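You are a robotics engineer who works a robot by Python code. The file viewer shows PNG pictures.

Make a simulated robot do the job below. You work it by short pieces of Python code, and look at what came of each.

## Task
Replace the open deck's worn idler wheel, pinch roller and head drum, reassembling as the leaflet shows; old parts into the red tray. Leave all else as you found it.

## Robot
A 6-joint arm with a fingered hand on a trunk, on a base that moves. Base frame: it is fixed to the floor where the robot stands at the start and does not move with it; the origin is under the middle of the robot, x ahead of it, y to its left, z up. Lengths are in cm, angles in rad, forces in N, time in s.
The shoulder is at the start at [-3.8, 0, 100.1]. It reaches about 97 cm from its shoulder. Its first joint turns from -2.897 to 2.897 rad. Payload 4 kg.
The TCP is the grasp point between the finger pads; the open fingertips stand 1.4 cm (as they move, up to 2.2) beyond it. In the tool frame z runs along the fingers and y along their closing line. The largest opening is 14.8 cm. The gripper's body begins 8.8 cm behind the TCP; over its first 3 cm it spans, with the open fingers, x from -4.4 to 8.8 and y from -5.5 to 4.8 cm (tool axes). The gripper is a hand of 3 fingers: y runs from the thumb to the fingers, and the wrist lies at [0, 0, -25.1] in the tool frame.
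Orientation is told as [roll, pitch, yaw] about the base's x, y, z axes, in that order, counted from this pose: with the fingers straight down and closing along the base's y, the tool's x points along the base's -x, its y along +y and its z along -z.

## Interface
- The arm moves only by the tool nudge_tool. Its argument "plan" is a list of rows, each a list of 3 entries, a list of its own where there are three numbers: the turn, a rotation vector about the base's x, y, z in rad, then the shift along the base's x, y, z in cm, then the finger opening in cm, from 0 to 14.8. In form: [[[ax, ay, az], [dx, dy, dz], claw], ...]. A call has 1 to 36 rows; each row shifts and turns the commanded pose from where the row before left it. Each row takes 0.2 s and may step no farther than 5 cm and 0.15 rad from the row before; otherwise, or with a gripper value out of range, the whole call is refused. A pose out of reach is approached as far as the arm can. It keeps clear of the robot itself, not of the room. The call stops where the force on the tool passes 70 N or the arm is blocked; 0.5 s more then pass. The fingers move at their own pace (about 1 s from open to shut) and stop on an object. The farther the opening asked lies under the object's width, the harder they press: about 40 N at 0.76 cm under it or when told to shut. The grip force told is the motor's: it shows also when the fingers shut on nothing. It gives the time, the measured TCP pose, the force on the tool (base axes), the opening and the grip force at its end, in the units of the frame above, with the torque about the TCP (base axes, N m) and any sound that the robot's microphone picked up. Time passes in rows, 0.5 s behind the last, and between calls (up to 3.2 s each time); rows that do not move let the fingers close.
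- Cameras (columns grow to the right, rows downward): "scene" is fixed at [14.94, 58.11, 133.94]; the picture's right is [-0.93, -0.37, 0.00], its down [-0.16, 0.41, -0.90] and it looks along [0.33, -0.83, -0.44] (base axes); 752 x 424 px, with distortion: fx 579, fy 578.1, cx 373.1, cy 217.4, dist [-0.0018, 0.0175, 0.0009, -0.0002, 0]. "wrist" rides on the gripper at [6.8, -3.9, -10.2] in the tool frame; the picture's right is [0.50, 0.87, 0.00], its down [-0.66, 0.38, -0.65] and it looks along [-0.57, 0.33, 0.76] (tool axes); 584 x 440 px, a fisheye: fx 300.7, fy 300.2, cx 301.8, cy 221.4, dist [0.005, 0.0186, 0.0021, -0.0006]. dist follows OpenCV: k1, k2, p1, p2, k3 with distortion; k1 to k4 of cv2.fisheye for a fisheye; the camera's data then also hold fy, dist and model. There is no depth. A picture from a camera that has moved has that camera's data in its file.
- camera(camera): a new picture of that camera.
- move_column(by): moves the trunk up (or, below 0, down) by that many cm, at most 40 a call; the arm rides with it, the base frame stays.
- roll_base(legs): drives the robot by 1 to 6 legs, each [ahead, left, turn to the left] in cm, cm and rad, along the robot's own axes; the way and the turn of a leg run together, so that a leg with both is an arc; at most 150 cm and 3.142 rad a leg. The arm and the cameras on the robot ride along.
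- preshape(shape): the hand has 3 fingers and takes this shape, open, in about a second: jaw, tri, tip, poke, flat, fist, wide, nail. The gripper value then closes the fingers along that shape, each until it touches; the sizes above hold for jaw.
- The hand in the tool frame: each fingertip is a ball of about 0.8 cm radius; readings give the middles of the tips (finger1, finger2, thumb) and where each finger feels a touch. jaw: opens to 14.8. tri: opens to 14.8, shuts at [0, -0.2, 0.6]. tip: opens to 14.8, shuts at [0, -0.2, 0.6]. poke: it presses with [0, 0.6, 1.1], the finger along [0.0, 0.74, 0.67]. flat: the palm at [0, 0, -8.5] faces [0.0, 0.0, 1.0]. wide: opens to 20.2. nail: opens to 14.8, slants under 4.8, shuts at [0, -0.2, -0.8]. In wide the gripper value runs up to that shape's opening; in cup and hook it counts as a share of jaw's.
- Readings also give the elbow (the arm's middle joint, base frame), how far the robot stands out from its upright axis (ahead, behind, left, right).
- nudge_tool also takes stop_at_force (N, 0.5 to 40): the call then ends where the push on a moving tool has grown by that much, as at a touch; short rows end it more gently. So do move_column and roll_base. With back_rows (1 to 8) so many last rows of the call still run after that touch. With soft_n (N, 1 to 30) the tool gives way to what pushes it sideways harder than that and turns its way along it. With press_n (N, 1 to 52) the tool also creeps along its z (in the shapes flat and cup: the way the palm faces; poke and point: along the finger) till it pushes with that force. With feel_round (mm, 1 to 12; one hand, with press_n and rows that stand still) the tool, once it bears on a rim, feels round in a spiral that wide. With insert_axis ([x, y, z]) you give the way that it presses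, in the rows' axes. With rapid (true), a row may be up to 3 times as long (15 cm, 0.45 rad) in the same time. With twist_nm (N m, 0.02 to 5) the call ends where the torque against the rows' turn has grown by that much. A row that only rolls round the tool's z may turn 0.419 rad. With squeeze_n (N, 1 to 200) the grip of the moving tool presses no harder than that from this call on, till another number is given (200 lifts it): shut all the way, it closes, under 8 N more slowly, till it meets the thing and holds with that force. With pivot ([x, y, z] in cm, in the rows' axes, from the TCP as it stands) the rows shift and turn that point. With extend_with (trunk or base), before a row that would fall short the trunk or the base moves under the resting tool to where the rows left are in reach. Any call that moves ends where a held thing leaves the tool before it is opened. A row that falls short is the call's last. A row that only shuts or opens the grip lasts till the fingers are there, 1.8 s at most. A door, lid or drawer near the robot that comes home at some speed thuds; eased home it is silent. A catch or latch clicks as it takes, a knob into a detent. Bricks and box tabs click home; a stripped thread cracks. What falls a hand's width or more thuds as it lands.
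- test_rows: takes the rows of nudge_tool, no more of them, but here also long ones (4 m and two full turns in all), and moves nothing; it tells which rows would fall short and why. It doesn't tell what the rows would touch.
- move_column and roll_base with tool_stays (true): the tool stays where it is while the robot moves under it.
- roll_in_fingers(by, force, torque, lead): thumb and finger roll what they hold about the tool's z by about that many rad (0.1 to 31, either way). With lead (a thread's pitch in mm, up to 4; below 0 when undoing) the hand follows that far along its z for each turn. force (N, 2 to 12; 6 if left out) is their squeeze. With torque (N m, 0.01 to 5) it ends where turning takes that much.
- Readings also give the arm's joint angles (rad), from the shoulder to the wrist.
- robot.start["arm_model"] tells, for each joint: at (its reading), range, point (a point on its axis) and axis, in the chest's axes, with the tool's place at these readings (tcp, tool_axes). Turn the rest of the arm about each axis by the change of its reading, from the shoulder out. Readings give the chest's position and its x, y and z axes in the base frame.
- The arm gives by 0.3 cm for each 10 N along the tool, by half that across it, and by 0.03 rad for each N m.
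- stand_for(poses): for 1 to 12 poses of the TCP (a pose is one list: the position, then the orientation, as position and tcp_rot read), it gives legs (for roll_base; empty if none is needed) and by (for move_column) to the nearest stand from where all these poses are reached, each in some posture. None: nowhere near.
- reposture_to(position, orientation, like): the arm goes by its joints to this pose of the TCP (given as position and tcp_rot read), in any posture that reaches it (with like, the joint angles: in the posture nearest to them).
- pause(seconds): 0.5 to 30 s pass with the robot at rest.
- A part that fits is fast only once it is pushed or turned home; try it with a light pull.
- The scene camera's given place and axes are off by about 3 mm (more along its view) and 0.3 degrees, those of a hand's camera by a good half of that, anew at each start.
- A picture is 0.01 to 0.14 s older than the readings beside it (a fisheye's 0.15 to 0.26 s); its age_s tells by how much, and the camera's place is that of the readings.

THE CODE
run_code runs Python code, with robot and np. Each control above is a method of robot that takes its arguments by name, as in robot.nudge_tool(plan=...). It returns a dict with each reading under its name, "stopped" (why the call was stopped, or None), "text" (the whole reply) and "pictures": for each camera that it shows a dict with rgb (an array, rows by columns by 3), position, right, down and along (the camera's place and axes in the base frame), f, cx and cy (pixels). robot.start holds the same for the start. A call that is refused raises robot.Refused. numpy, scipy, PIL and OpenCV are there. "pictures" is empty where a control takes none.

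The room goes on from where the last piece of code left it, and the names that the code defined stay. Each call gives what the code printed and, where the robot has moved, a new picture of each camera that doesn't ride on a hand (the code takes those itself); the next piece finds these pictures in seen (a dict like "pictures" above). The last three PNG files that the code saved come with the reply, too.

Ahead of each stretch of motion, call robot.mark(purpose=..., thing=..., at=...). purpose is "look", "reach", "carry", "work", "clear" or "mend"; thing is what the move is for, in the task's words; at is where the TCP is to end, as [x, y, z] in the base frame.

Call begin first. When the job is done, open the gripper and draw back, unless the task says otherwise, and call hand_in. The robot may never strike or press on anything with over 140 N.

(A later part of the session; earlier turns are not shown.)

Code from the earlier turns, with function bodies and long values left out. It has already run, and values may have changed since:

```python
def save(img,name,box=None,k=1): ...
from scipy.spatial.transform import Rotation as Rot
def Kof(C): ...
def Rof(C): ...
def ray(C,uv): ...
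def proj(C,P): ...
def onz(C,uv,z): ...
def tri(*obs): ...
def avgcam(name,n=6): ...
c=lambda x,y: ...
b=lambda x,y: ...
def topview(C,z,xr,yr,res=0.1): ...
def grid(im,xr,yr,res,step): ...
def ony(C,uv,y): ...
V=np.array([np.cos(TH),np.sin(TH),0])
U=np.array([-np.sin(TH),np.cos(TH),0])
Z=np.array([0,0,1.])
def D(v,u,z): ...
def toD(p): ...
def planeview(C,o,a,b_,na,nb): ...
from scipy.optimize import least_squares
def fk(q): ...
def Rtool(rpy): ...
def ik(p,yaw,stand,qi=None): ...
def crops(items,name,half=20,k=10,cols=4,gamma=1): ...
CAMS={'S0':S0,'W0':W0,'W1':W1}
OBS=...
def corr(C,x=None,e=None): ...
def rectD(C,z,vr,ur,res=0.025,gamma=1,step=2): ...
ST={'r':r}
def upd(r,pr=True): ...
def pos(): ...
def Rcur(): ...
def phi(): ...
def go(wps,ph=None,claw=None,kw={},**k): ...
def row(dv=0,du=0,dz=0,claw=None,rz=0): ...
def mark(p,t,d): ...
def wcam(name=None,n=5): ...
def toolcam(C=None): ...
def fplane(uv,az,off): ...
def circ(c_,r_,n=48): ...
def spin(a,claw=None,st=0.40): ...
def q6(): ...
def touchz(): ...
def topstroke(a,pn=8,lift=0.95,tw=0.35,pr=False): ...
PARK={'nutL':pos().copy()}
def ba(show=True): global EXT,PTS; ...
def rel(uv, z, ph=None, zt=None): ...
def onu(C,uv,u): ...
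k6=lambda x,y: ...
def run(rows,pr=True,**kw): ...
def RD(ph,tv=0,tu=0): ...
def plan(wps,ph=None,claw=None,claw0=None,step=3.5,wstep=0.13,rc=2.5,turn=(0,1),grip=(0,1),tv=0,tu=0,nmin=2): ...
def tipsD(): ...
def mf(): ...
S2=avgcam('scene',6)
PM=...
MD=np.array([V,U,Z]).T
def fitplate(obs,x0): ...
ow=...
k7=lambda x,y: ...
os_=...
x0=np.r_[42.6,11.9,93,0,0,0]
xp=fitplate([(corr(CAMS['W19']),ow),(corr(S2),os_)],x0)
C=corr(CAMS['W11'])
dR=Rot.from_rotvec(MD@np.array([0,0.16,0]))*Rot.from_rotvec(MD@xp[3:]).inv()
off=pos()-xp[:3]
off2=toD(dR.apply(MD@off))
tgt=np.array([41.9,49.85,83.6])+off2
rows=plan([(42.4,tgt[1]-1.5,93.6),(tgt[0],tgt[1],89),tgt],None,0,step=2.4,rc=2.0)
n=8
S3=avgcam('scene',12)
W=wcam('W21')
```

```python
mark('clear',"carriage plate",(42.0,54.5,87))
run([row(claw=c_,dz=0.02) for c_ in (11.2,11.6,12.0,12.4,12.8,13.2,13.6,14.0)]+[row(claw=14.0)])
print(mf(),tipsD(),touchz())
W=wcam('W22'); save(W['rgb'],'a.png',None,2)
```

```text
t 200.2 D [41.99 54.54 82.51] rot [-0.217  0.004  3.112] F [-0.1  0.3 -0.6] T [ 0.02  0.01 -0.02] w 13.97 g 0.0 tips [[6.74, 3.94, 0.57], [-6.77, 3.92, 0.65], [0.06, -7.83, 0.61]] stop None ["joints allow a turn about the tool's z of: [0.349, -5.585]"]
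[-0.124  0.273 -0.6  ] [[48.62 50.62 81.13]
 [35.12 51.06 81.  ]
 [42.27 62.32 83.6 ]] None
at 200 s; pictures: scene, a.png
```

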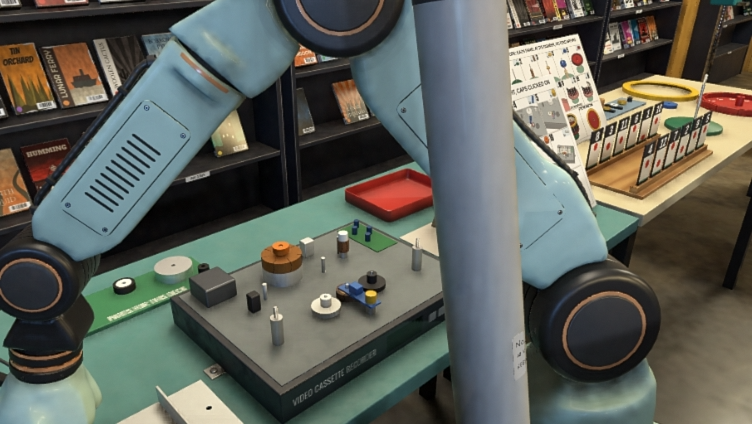

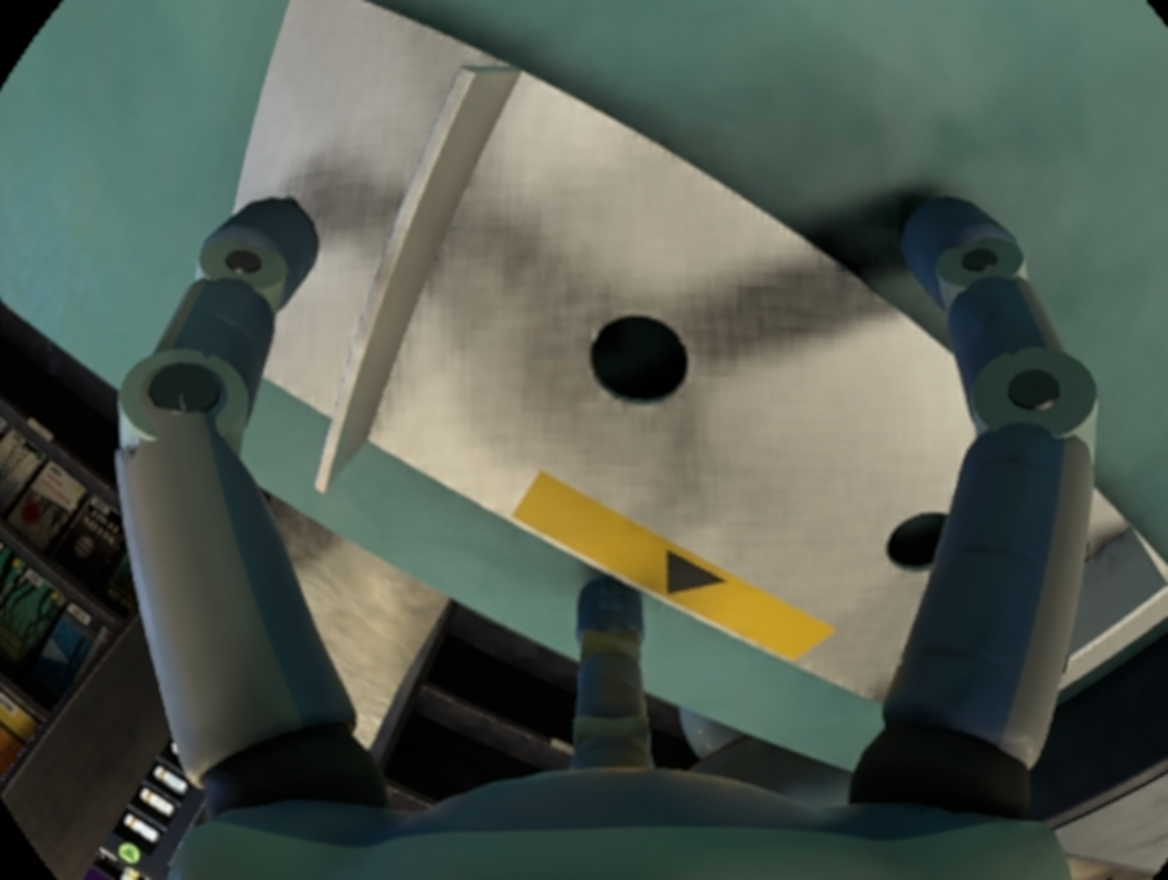

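```python
ow=dict(hL=b(639,359),lBL=b(541,470),lFL=b(513,515),lBR=b(836,631),lFR=b(796,660),tL=b(667,549),tR=b(724,579),tF=b(667,593),fB=b(521,71),fF=b(369,440))
xpark=fitplate([(corr(CAMS['W22']),ow)],np.r_[42,50,81.6,0,0,0])
k12=lambda x,y:(295+x/12-.46,255+y/12-.46)
C=corr(S3)
for n,p in [('cap top',k12(912,455)),('idler pin',k12(627,350)),('block top',k12(733,365))]: print(n,onu(C,p,11.95))
print('hubL',onu(C,k12(368,495),16.43),'hubR',onu(C,k12(923,205),7.45))
go([(42,54.5,86.5)],None,14,step=1.6)
upd(robot.preshape(shape='jaw')); ST['claw']=14.8
mark('reach',"yellow cap of the idler link",(39,12,88.1))
go([(41.5,48,94.5),(39.3,20,96),(39.05,11.95,95),(39.05,11.95,91.3)],-1.571,2.8,step=4.5,grip=(0.1,0.8),turn=(0.05,0.85))
W=wcam('W23'); save(W['rgb'],'a.png',None,2); print(ST['r']['joint angles'])
```

```text
plate [41.71  49.974 81.626 -0.009  0.011  0.002] res 1.2 0.5
cap top [39.05  11.95  88.301]
idler pin [44.086 11.95  87.374]
block top [42.156 11.95  88.072]
hubL [43.581 16.43  87.594] hubR [43.59   7.45  87.755]
t 201.3 D [42.11 54.58 86.48] rot [-0.217  0.004  3.112] F [-1.3 -0.5  0.1] T [-0.04  0.    0.03] w 13.97 g 0.1 tips [[6.74, 3.94, 0.57], [-6.77, 3.92, 0.65], [0.06, -7.83, 0.61]] stop None ["joints allow a turn about the tool's z of: [0.349, -5.585]"]
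t 202.2 D [42.12 54.59 86.44] rot [-0.217  0.004  3.112] F [-0.4 -0.6 -0.4] T [0.   0.02 0.01] w 14.71 g 0.1 tips [[7.1, 4.07, 0.57], [-7.09, 4.09, 0.62], [-0.01, -8.2, 0.55]] stop None []
t 206.3 D [39.04 11.93 91.27] rot [ 0.002  0.003 -1.569] F [-0.2 -0.8  0. ] T [0.01 0.02 0.  ] w 2.74 g 0.0 tips [[1.82, 1.11, 0.62], [-1.94, 1.12, 0.63], [0.0, -2.2, 0.56]] stop None ["joints allow a turn about the tool's z of: [2.793, -2.967]"]
[-0.065, -0.274, 0.0, 2.419, -0.016, 0.799, 0.073]
at 206 s; pictures: scene, a.png
```

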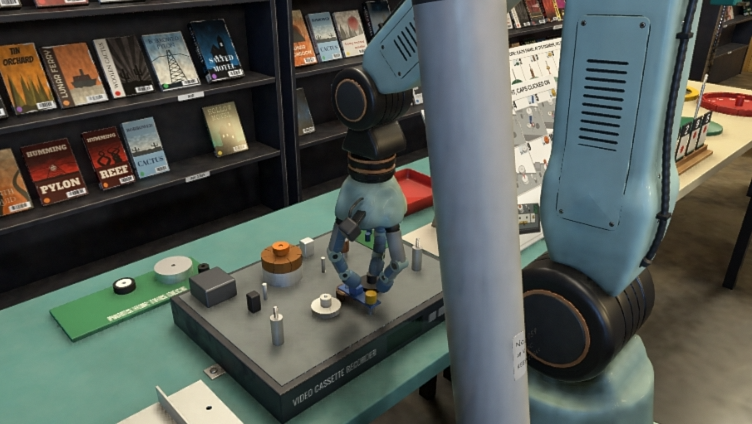

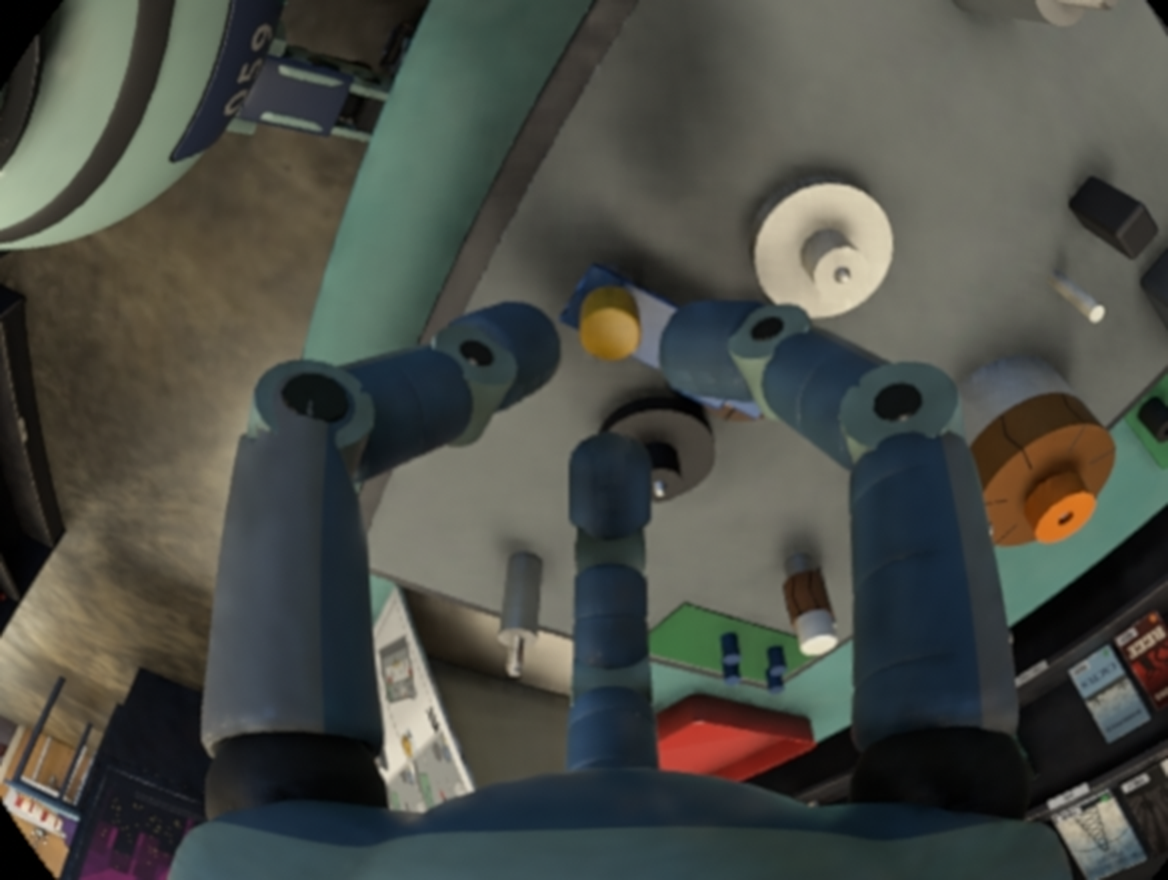

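```python
C=corr(CAMS['W23'])
crops([(C,(305,160),'cap',np.r_[proj(C,circ((39.05,11.95,88.3),0.75)),proj(C,circ((39.05,11.95,86.85),0.75,24))]),(C,(420,135),'hub'),(C,(532,257),'knob'),(C,(408,318),'wcap'),(C,(258,330),'stud'),(C,(329,243),'hubR')],'a.png',half=25,k=9,cols=3,gamma=0.8)
C=corr(S3)
crops([(C,(371,297),'cap',np.r_[proj(C,circ((39.05,11.95,88.3),0.75,24)),proj(C,circ((39.05,11.95,86.85),0.75,24)),proj(C,circ((39.05,11.95,84.85),0.7,24))]),(C,(348,290),'idler',np.r_[proj(C,circ((44.09,11.95,86.45),1.6,24)),proj(C,circ((44.09,11.95,85.25),1.6,24))]),(C,(343,244),'roller',np.r_[proj(C,circ((53.64,4.47,89.46),0.8,24)),proj(C,circ((53.64,4.47,88.0),0.9,24)),proj(C,circ((53.64,4.47,86.0),0.9,24))])],'b.png',half=20,k=12,cols=3,gamma=0.7)
```

```text
at 206 s; pictures: a.png, b.png
```

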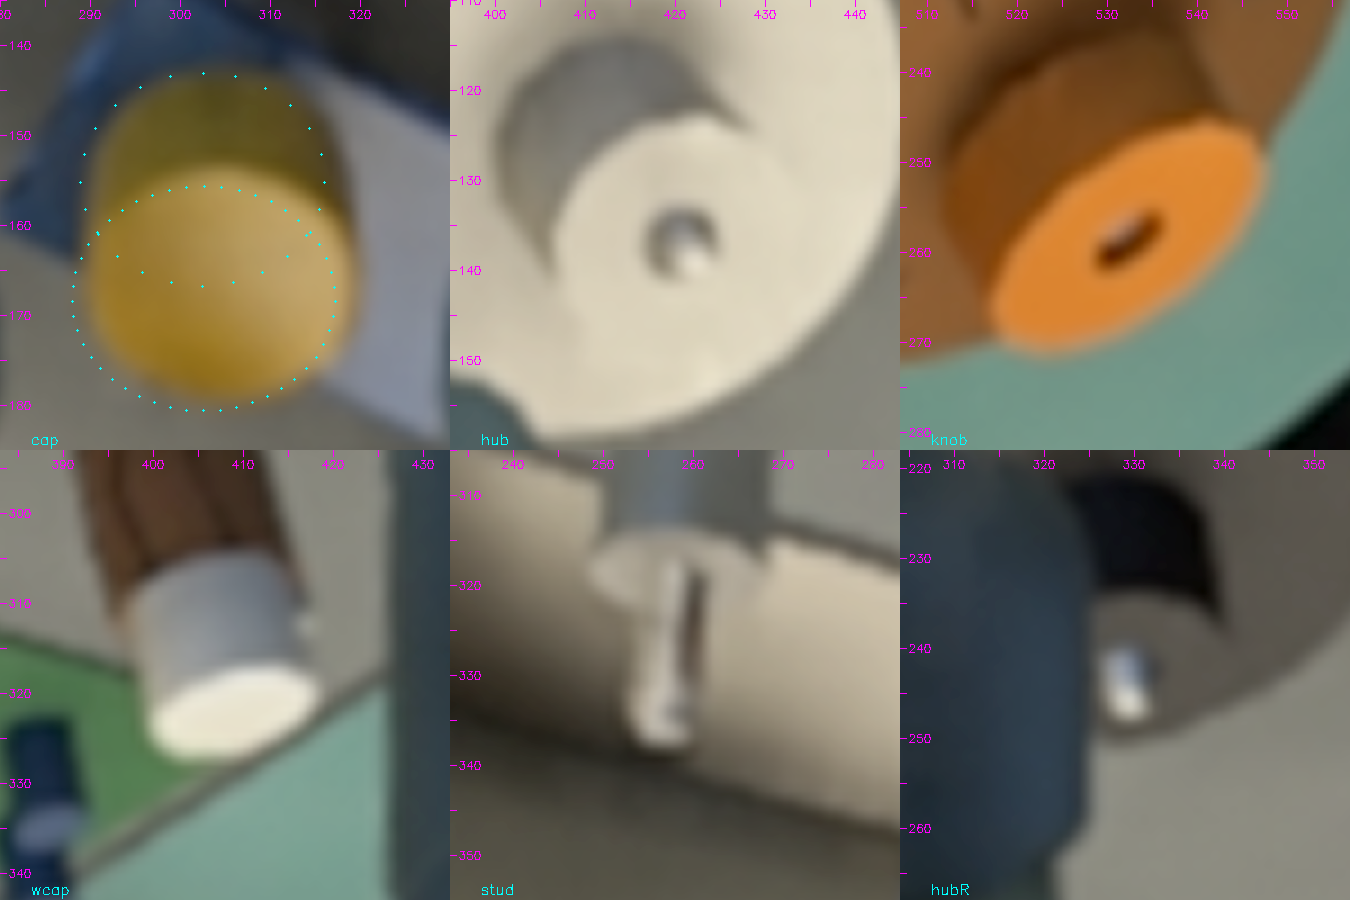

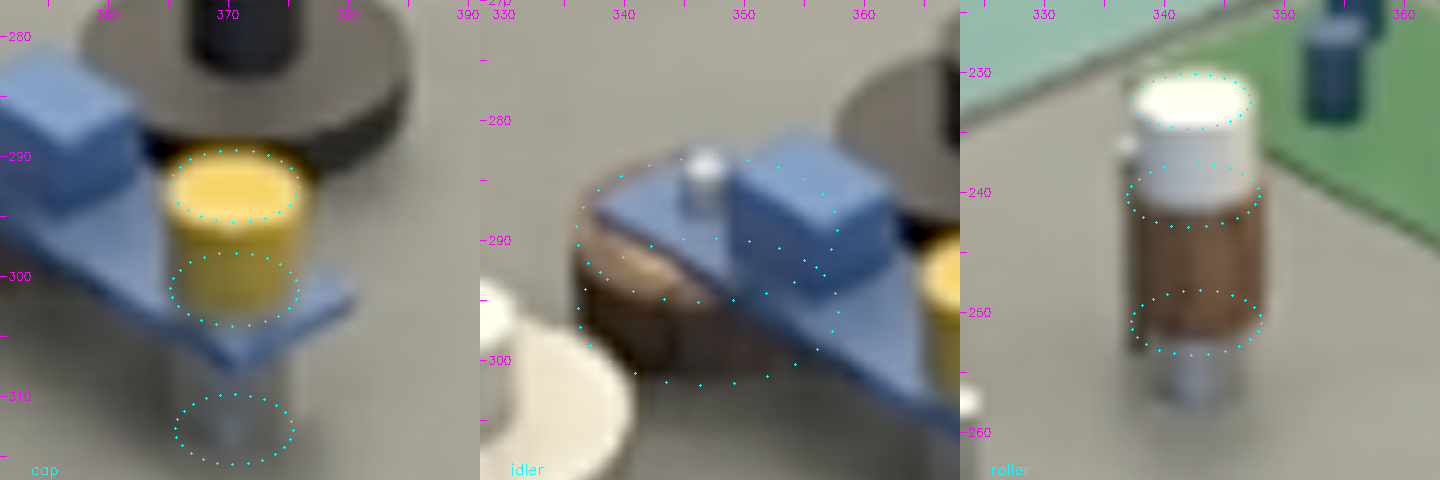

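```python
OBS['W23']=dict(ycap=(304.7,166.3),knob=(532.5,258.7),wcap=(408.7,322.2),nutR=(256.3,336.0))
OBS['S3']=dict(ycap=(370.5,292.6))
ba(); TC=toolcam()
zc=toD(PTS['ycap'])[2]; o=rel((304.7,166.3),zc); print(o,ST['cmd'],zc)
dz=zc+0.12-ST['cmd'][2]
run([row(o[0]/2,o[1]/2,dz*.3),row(o[0]/2,o[1]/2,dz*.35),row(0,0,dz*.23),row(0,0,dz*.12)],stop_at_force=5)
run([row(claw=0),row(claw=0)],squeeze_n=25); run([row(),row()])
print(mf(),tipsD(),touchz())
W=wcam('W24'); save(W['rgb'],'a.png',(150,100,450,340),4)
```

```text
S0 0.21 nutL; W0 0.21 knob; W1 0.13 holeL; W2 0.38 wcap; W3 0.02 nutL; W5 0.05 nutL; W8 0.02 nutR; W9 0.07 nutR; W10 0.06 nutR; W12 0.16 wcap; W23 0.21 wcap; S3 0.21 ycap; 
 {'s': array([-0.012, -0.033,  0.611,  0.001,  0.004,  0.007]), 'w': array([-0.072, -0.017, -0.053,  0.001,  0.001, -0.001])}
holeL [43.55 16.45 89.26]; holeR [43.57  7.48 89.26]; knob [55.33 15.49 90.63]; ndrum [74.25 24.76 82.69]; nidler [75.51 32.74 82.1 ]; nutL [42.53 25.42 90.68]; nutR [42.63 -1.51 90.63]; wcap [53.61  4.49 89.53]; ycap [39.06 12.04 88.35]; 
[0.027 0.199] [39.046 11.944 91.292] 88.34865006991707
t 207.8 D [39.1  12.11 88.44] rot [ 0.002  0.003 -1.569] F [-0.2  0.  -0.6] T [ 0.01  0.04 -0.02] w 2.76 g 0.0 tips [[1.82, 1.11, 0.62], [-1.94, 1.12, 0.63], [0.0, -2.2, 0.56]] stop None ["joints allow a turn about the tool's z of: [2.793, -2.967]"]
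t 209.3 D [39.07 12.13 88.39] rot [ 0.002  0.003 -1.569] F [-1.5  0.3 -0.1] T [ 0.   -0.01 -0.03] w 1.1 g 17.3 tips [[0.89, 0.49, 0.47], [-1.28, 0.84, 0.59], [-0.06, -1.32, 0.39]] stop None ['mean force: [0.05, 0.16, 0.09]', 'touch: [[0.47, 0.3, 0.51], [-0.77, 0.5, 0.53], [0.0, -0.89, 0.51]]', "joints allow a turn about the tool's z of: [2.793, -2.967]"]
t 209.8 D [39.07 12.13 88.39] rot [ 0.002  0.001 -1.569] F [-0.9  1.   0.2] T [-0.01  0.02 -0.03] w 1.06 g 18.1 tips [[0.89, 0.49, 0.47], [-1.28, 0.84, 0.59], [-0.04, -1.32, 0.55]] stop None ['mean force: [0.23, 1.18, -0.02]', 'touch: [[0.48, 0.29, 0.55], [-0.78, 0.52, 0.46], [-0.02, -0.82, 0.48]]', "joints allow a turn about the tool's z of: [2.793, -2.967]"]
[-0.277  1.17  -0.02 ] [[39.56 13.02 87.92]
 [39.92 10.85 87.8 ]
 [37.76 12.09 87.84]] [87.84 87.93 87.91]
at 210 s; pictures: scene, a.png
```

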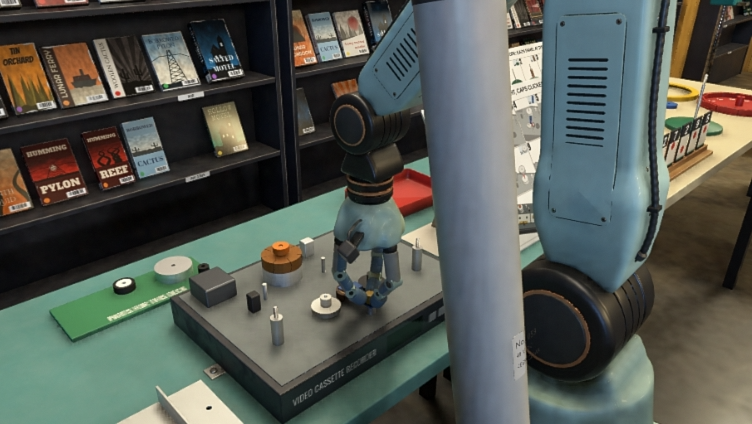

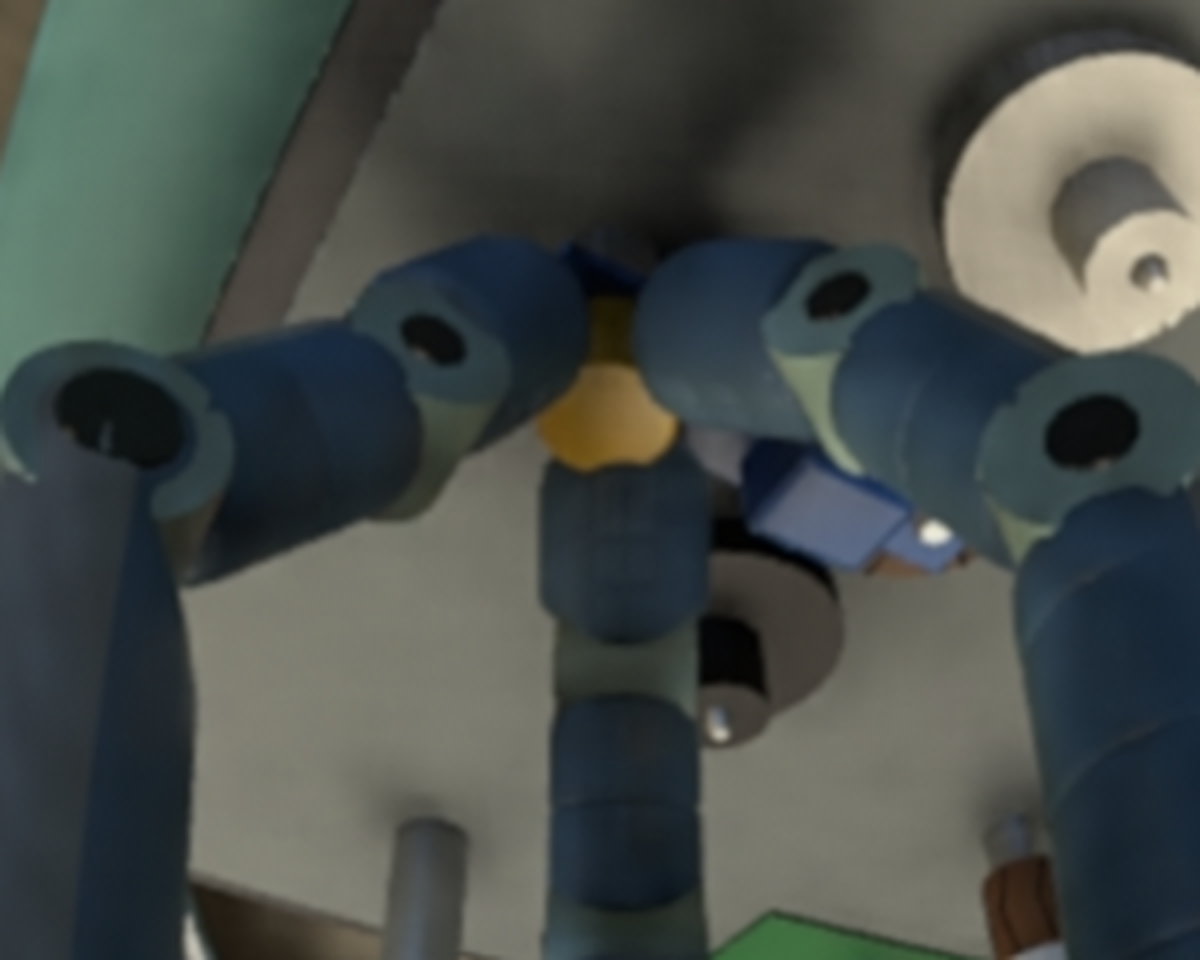

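```python
mark('work',"yellow cap of the idler link",(39.07,12.1,90.6))
SITE={'ycap':ST['cmd'].copy()}
r=run([row(dz=0.2),row(dz=0.2),row(dz=0.2),row(dz=0.3),row(dz=0.4),row(dz=0.5),row(dz=0.5)],stop_at_force=25)
print(r['text'].split('chest axes')[1])
W=wcam('W25'); save(W['rgb'],'a.png',(150,100,450,340),4)
S=avgcam('scene',6); save(S['rgb'],'b.png',(295,240,415,330),10)
```

```text
t 211.7 D [39.05 12.02 90.64] rot [ 0.004  0.003 -1.569] F [0.1 0.  0.8] T [0.02 0.02 0.01] w 1.0 g 17.8 tips [[0.8, 0.4, 0.55], [-1.31, 0.66, 0.66], [0.01, -1.19, 0.65]] stop None ['touch: [[0.41, 0.21, 0.38], [-1.03, 0.48, 0.51], [-0.14, -0.75, 0.5]]', "joints allow a turn about the tool's z of: [2.793, -2.967]", 'heard: pop']
: [[0.8933, -0.4044, -0.1961], [0.4124, 0.911, 0.0], [0.1786, -0.0809, 0.9806]]
heard: pop
at 212 s; pictures: scene, a.png, b.png
```

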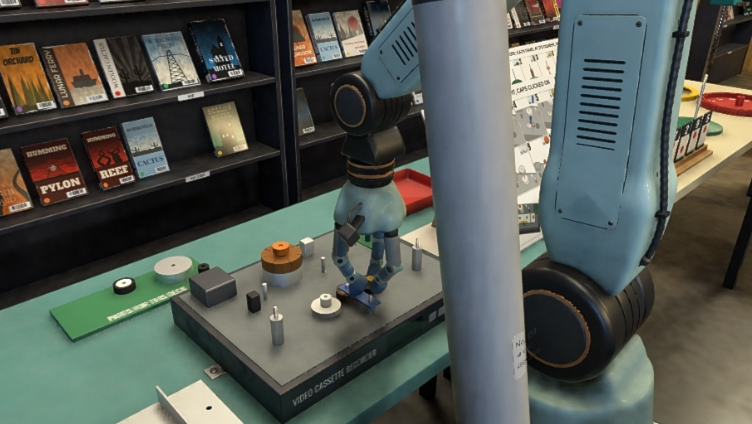

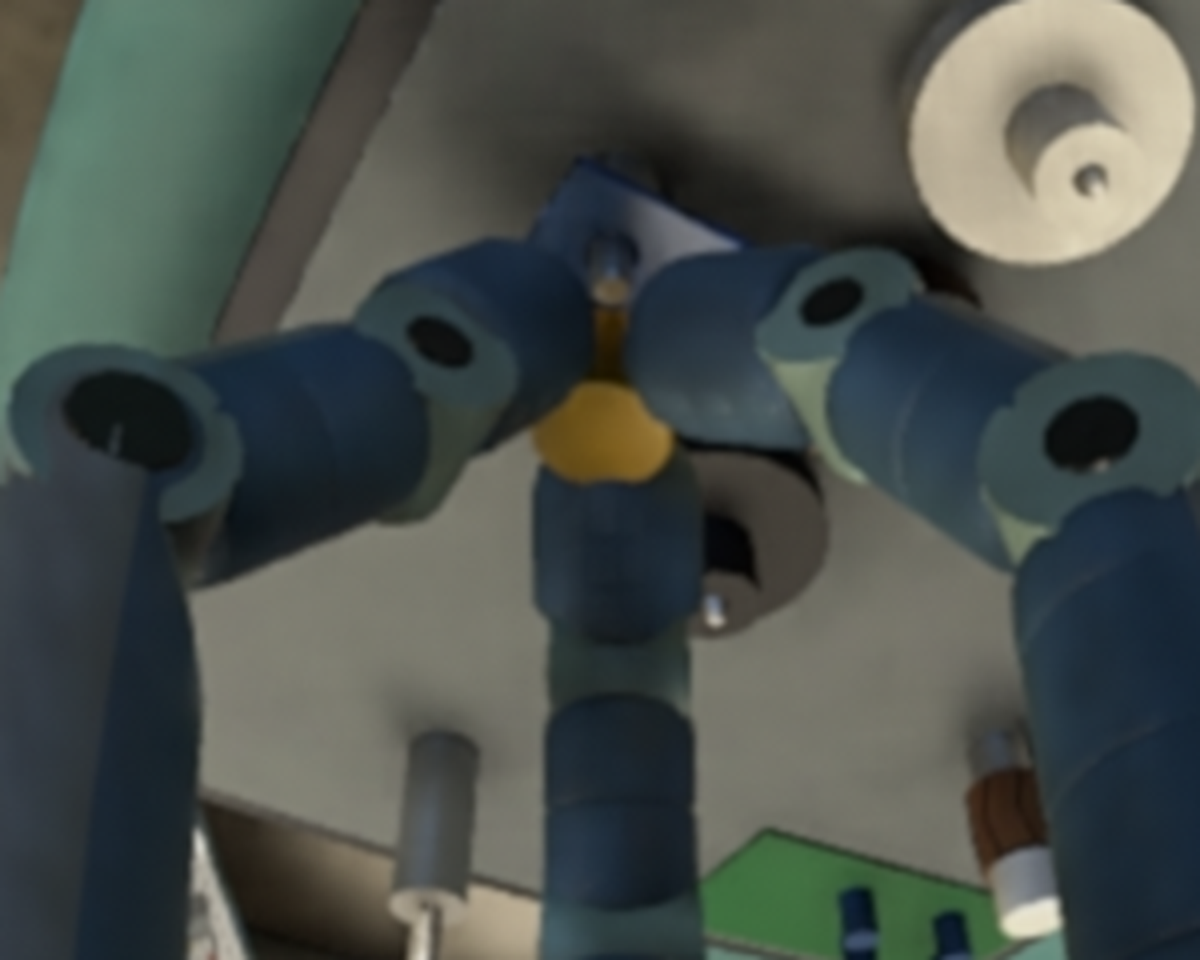

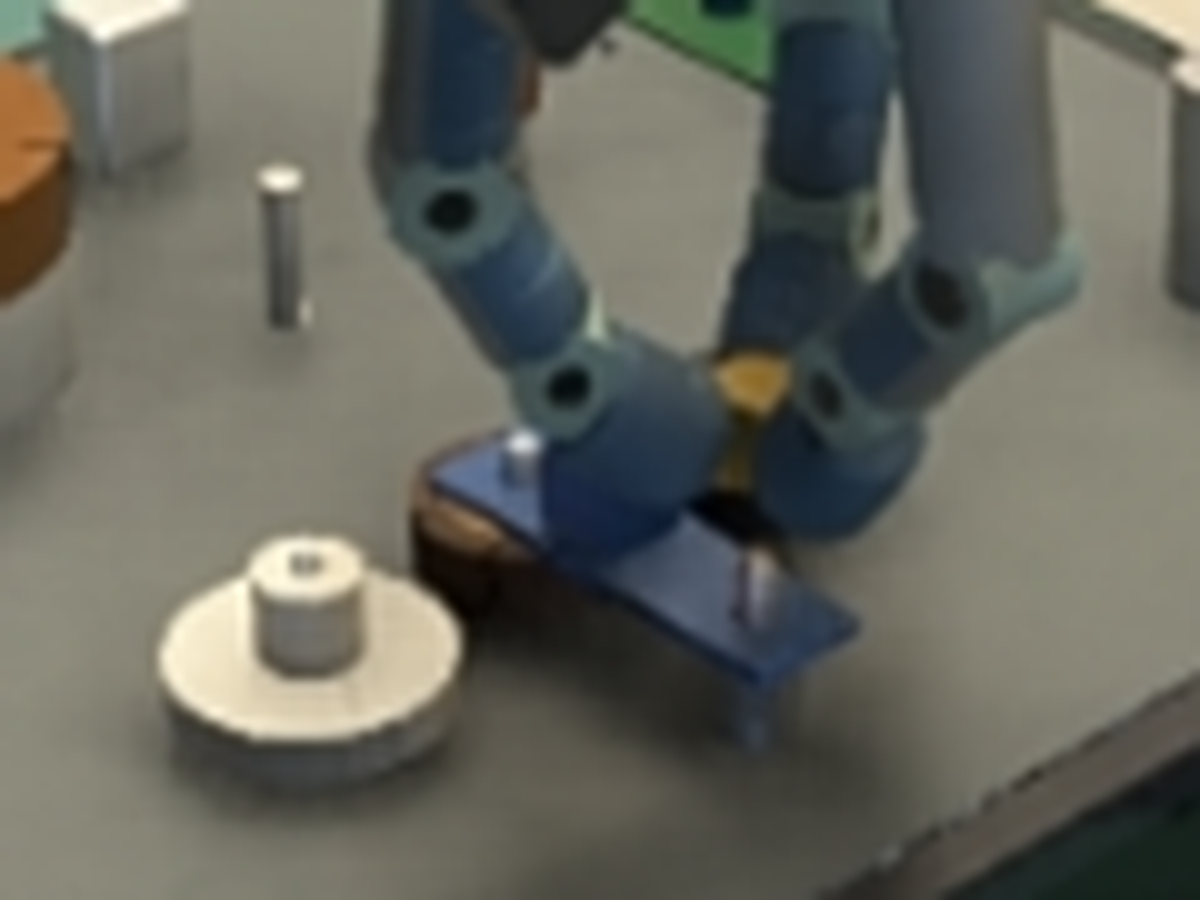

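```python
mark('carry',"yellow cap",(38.6,20.5,86.3))
go([(38.8,16,91),(38.6,20.5,90),(38.6,20.5,87.3)],-1.571,0,step=2.5,rc=1.5)
run([row(dz=-0.3) for _ in range(5)],stop_at_force=2.5)
PARK['ycap']=ST['cmd'].copy(); print(tipsD())
W=wcam('W26'); save(W['rgb'],'a.png',(150,100,450,340),4)
S=avgcam('scene',6); save(S['rgb'],'b.png',(270,270,390,360),10)
```

```text
t 213.6 D [38.74 20.39 87.35] rot [-0.003  0.003 -1.57 ] F [-0.4  0.1  0.1] T [-0.   -0.02  0.  ] w 1.06 g 17.4 tips [[0.8, 0.4, 0.55], [-1.31, 0.66, 0.66], [-0.05, -1.14, 0.46]] stop None ['touch: [[0.35, 0.33, 0.45], [-0.93, 0.55, 0.46], [-0.07, -0.7, 0.44]]', "joints allow a turn about the tool's z of: [2.443, -3.491]"]
t 215.0 D [38.66 20.39 86.56] rot [-0.003  0.003 -1.57 ] F [-0.  -0.7  0.5] T [ 0.03 -0.03  0.03] w 1.06 g 21.5 tips [[0.9, 0.49, 0.42], [-1.19, 0.74, 0.59], [0.07, -1.1, 0.48]] stop stopped in row 5: the force on the tool changed by as much as was asked; the commanded pose now lies on the row's line, as far along as the tool got ['touch: [[0.44, 0.31, 0.41], [-0.92, 0.64, 0.53], [-0.08, -0.75, 0.36]]', "joints allow a turn about the tool's z of: [2.443, -3.491]", "stopped in row 5: the force on the tool changed by as much as was asked; the commanded pose now lies on the row's line, as far along as the tool got"]
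[[39.15 21.29 86.14]
 [39.4  19.2  85.96]
 [37.56 20.46 86.08]]
at 215 s; pictures: scene, a.png, b.png
```

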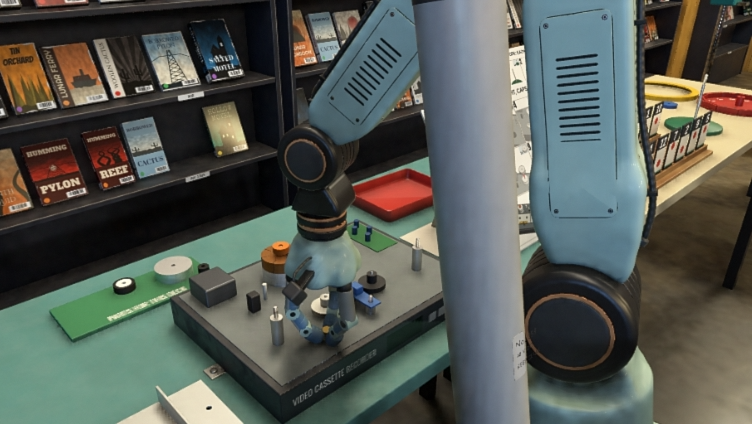

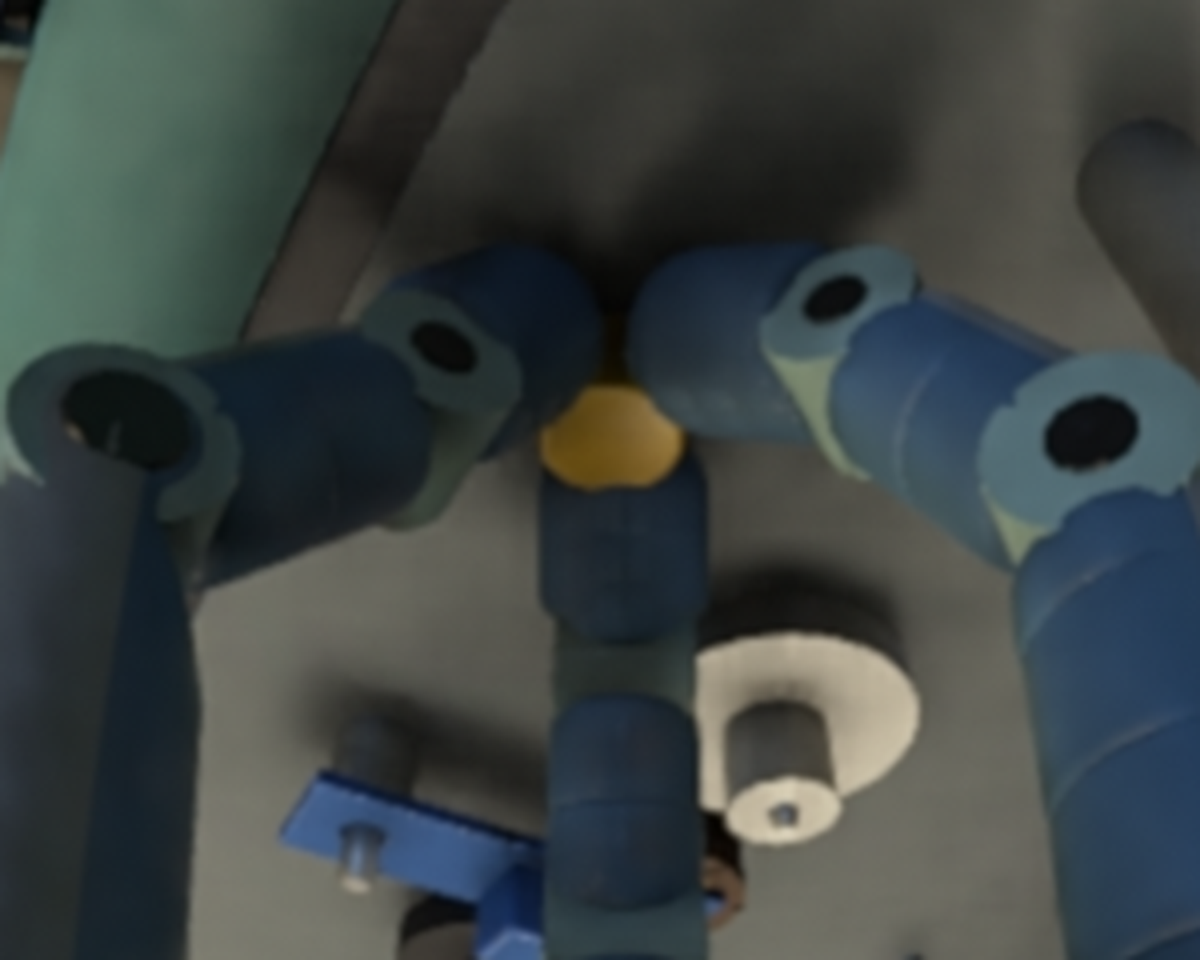

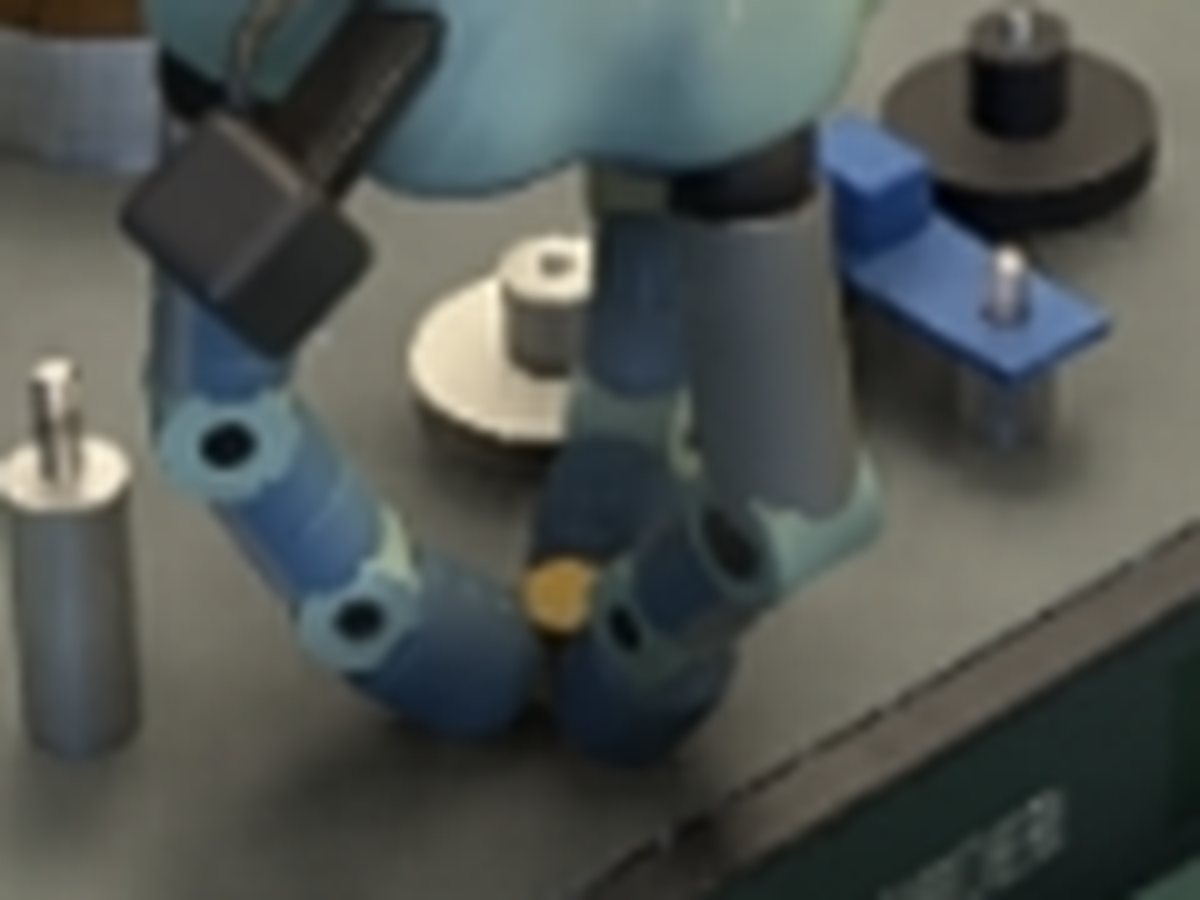

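```python
mark('clear',"yellow cap",(38.6,20.4,89))
run([row(claw=1.5,dz=0.05),row(claw=1.9,dz=0.05),row(claw=2.4,dz=0.05),row(claw=2.8,dz=0.05)])
W=wcam('W27'); save(W['rgb'],'b.png',(200,120,400,280),5)
mark('reach',"blue idler link",(42.15,12.05,88.2))
go([(38.6,20.4,91),(42.15,12.05,92),(42.15,12.05,90.6)],-1.571,2.8,step=2.8,rc=1.5)
W=wcam('W28'); save(W['rgb'],'a.png',(150,60,450,300),4)
S=avgcam('scene',6); save(S['rgb'],'c.png',(270,260,400,360),10)
```

```text
t 216.8 D [38.69 20.4  86.84] rot [-0.003  0.003 -1.57 ] F [0.5 0.7 0.1] T [0.   0.02 0.01] w 2.87 g 0.1 tips [[1.92, 1.06, 0.54], [-1.89, 1.18, 0.6], [0.03, -2.17, 0.6]] stop None ["joints allow a turn about the tool's z of: [2.443, -3.491]"]
t 218.7 D [42.09 11.86 90.43] rot [-0.003  0.    -1.57 ] F [ 0.4 -1.3  0.2] T [-0.01  0.02  0.04] w 2.84 g 0.0 tips [[1.92, 1.06, 0.54], [-1.89, 1.18, 0.6], [0.03, -2.17, 0.6]] stop None ["joints allow a turn about the tool's z of: [2.793, -2.967]"]
at 219 s; pictures: scene, b.png, a.png, c.png
```

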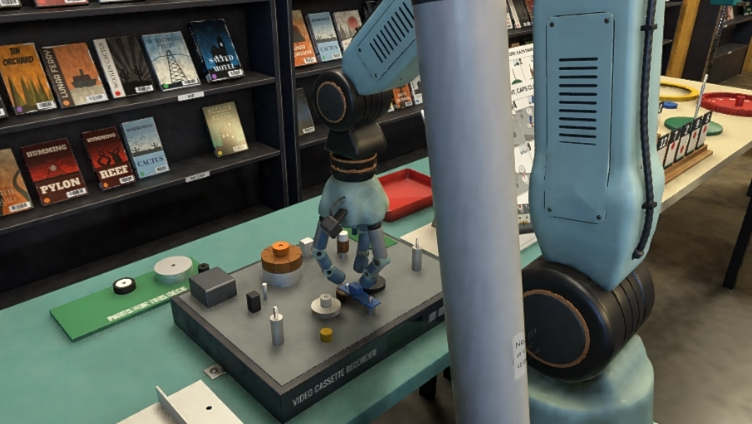

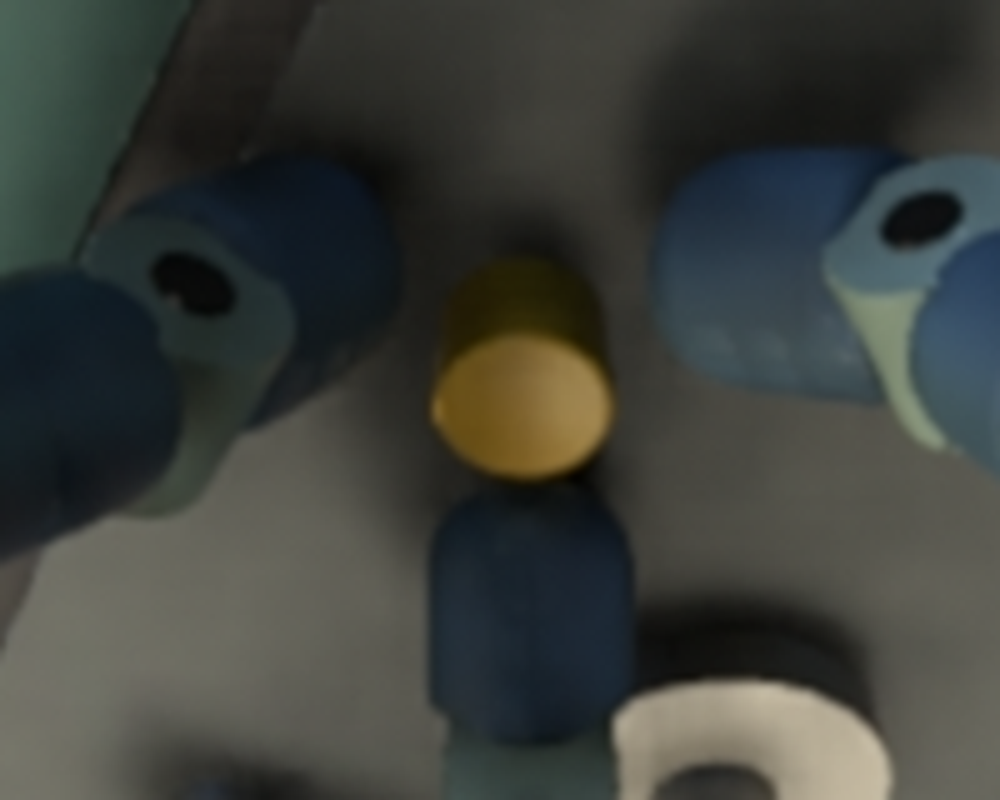

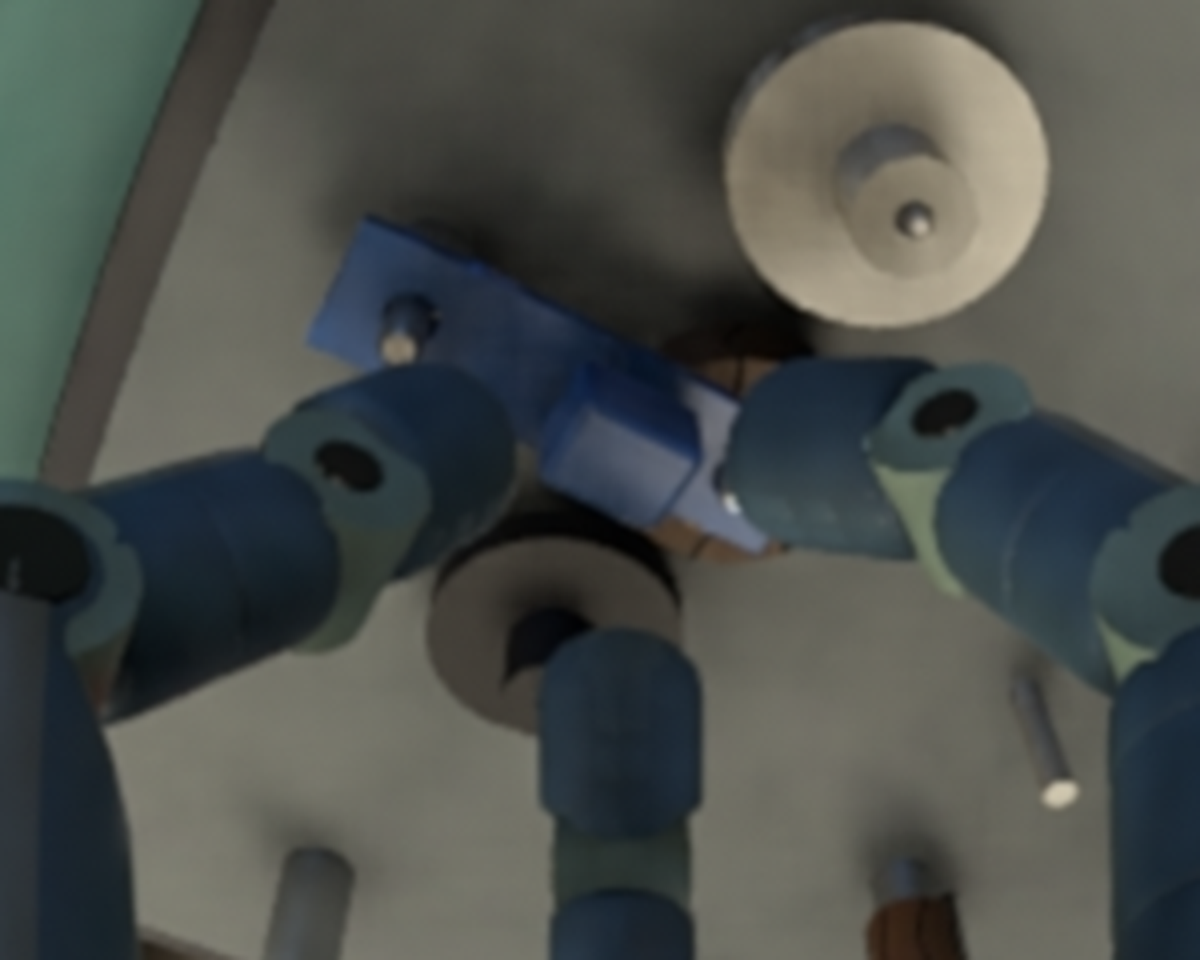

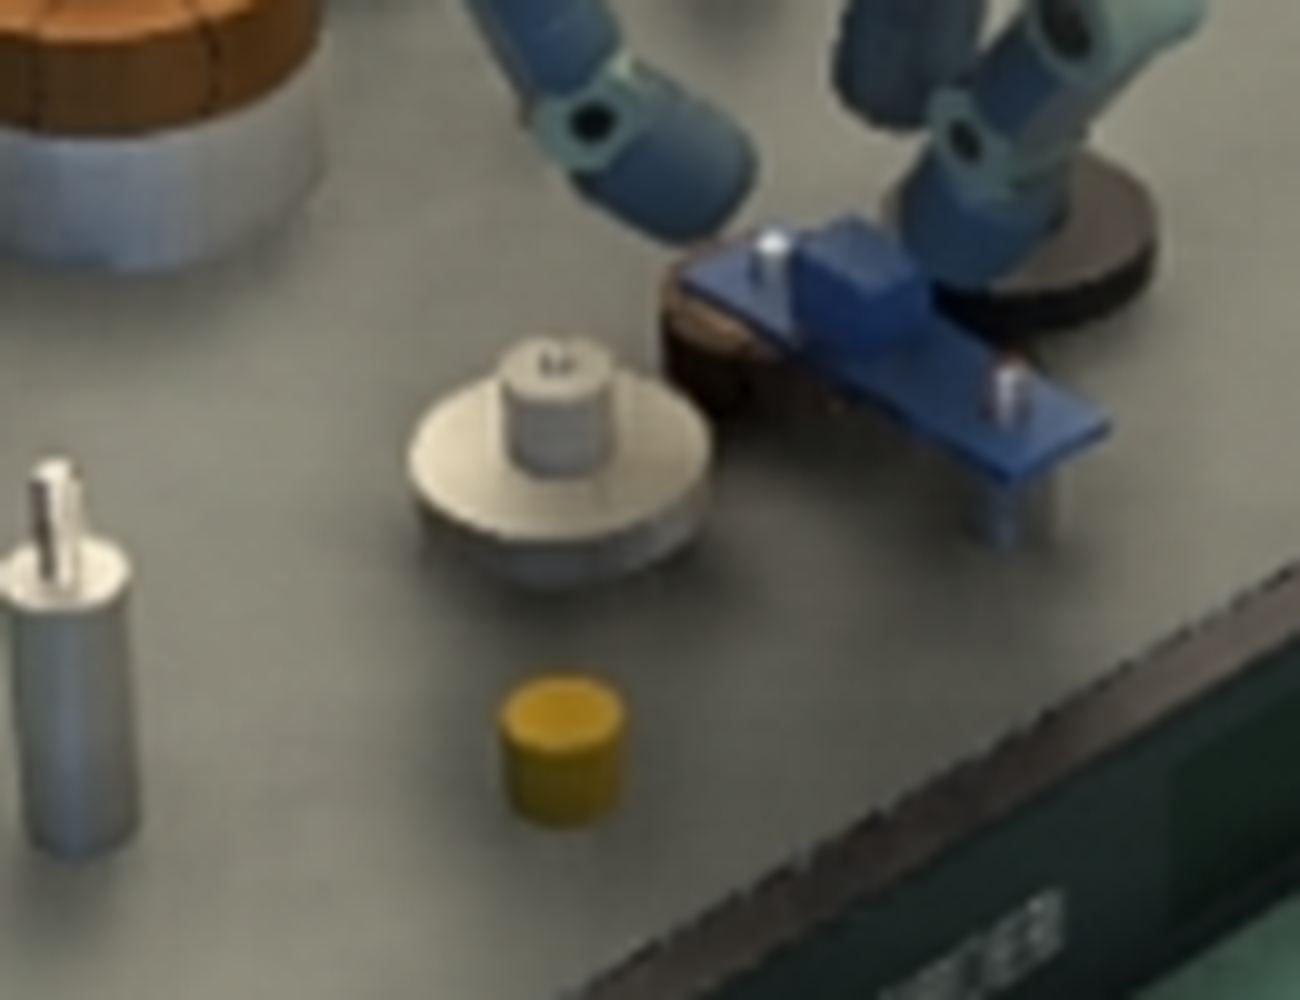

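```python
CAMS['S4']=S
w4=lambda x,y:(150+x/4-.375,60+y/4-.375)
OBS['W28']=dict(blk=w4(620,464),ppin=w4(400,347),hubL=w4(917,225),pinR=w4(1060,794))
OBS['S4']=dict(ppin=(270+1012/10-.45,260+372/10-.45),ycapP=(270+563/10-.45,260+714/10-.45))
OBS['S3'].update(blk=k12(733,363),ipin=k12(627,350),hubL=k12(368,487),pinR=k12(337,34))
OBS['W23'].update(hubL=(421.8,138.7))
OBS['W24']=dict(ipin=(150+935/4-.375,100+532/4-.375),blk=(150+829/4-.375,100+519/4-.375),hubL=(150+1152/4-.375,100+279/4-.375),ycap=(150+609/4-.375,100+419/4-.375))
OBS['W27']=dict(ycapP=(200+524/5-.4,120+407/5-.4))
ba(); TC=toolcam()
C=corr(CAMS['W28'],e=EXT['W28']); zb=toD(PTS['blk'])[2]
print([toD(onz(C,w4(*p),zb)).round(2) for p in [(587,405),(699,458),(652,526),(541,468)]])
print([toD(onz(C,w4(*p),87.0)).round(2) for p in [(367,221),(307,345),(762,554),(408,318),(590,365)]])
print(rel(w4(620,464),zb,zt=90.52),ST['cmd'])
```

```text
S0 0.19 nutR; W0 0.21 knob; W1 0.11 wcap; W2 0.39 wcap; W3 0.02 nutL; W5 0.04 nutL; W8 0.02 nutR; W9 0.07 nutR; W10 0.06 nutR; W12 0.15 wcap; W23 0.19 wcap; S3 0.41 ycap; W28 0.25 blk; S4 0.33 ppin; W24 0.31 hubL; W27 0.04 ycapP; 
 {'s': array([ 0.051, -0.064,  0.607,  0.001,  0.004,  0.009]), 'w': array([-0.067, -0.034, -0.054,  0.001,  0.001, -0.001])}
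blk [42.15 11.94 88.17]; holeL [43.53 16.43 89.27]; holeR [43.54  7.47 89.27]; hubL [43.61 16.4  87.69]; ipin [44.04 11.94 87.43]; knob [55.31 15.47 90.62]; ndrum [74.24 24.75 82.65]; nidler [75.5  32.73 82.05]; nutL [42.51 25.41 90.67]; nutR [42.61 -1.52 90.63]; pinR [52.46  9.68 87.39]; ppin [39.1  11.79 87.57]; wcap [53.59  4.48 89.51]; ycap [39.05 12.03 88.35]; ycapP [38.84 20.25 86.2 ]; 
[array([41.38, 12.49, 88.17]), array([42.96, 12.53, 88.17]), array([42.99, 11.34, 88.17]), array([41.32, 11.41, 88.17])]
[array([38.03, 12.89, 87.  ]), array([38.03, 10.93, 87.  ]), array([45.07, 11.03, 87.  ]), array([39.06, 11.91, 87.  ]), array([41.42, 12.45, 87.  ])]
[0.108 0.05 ] [42.136 12.003 90.558]
at 219 s; pictures: none, as the robot has not moved
```

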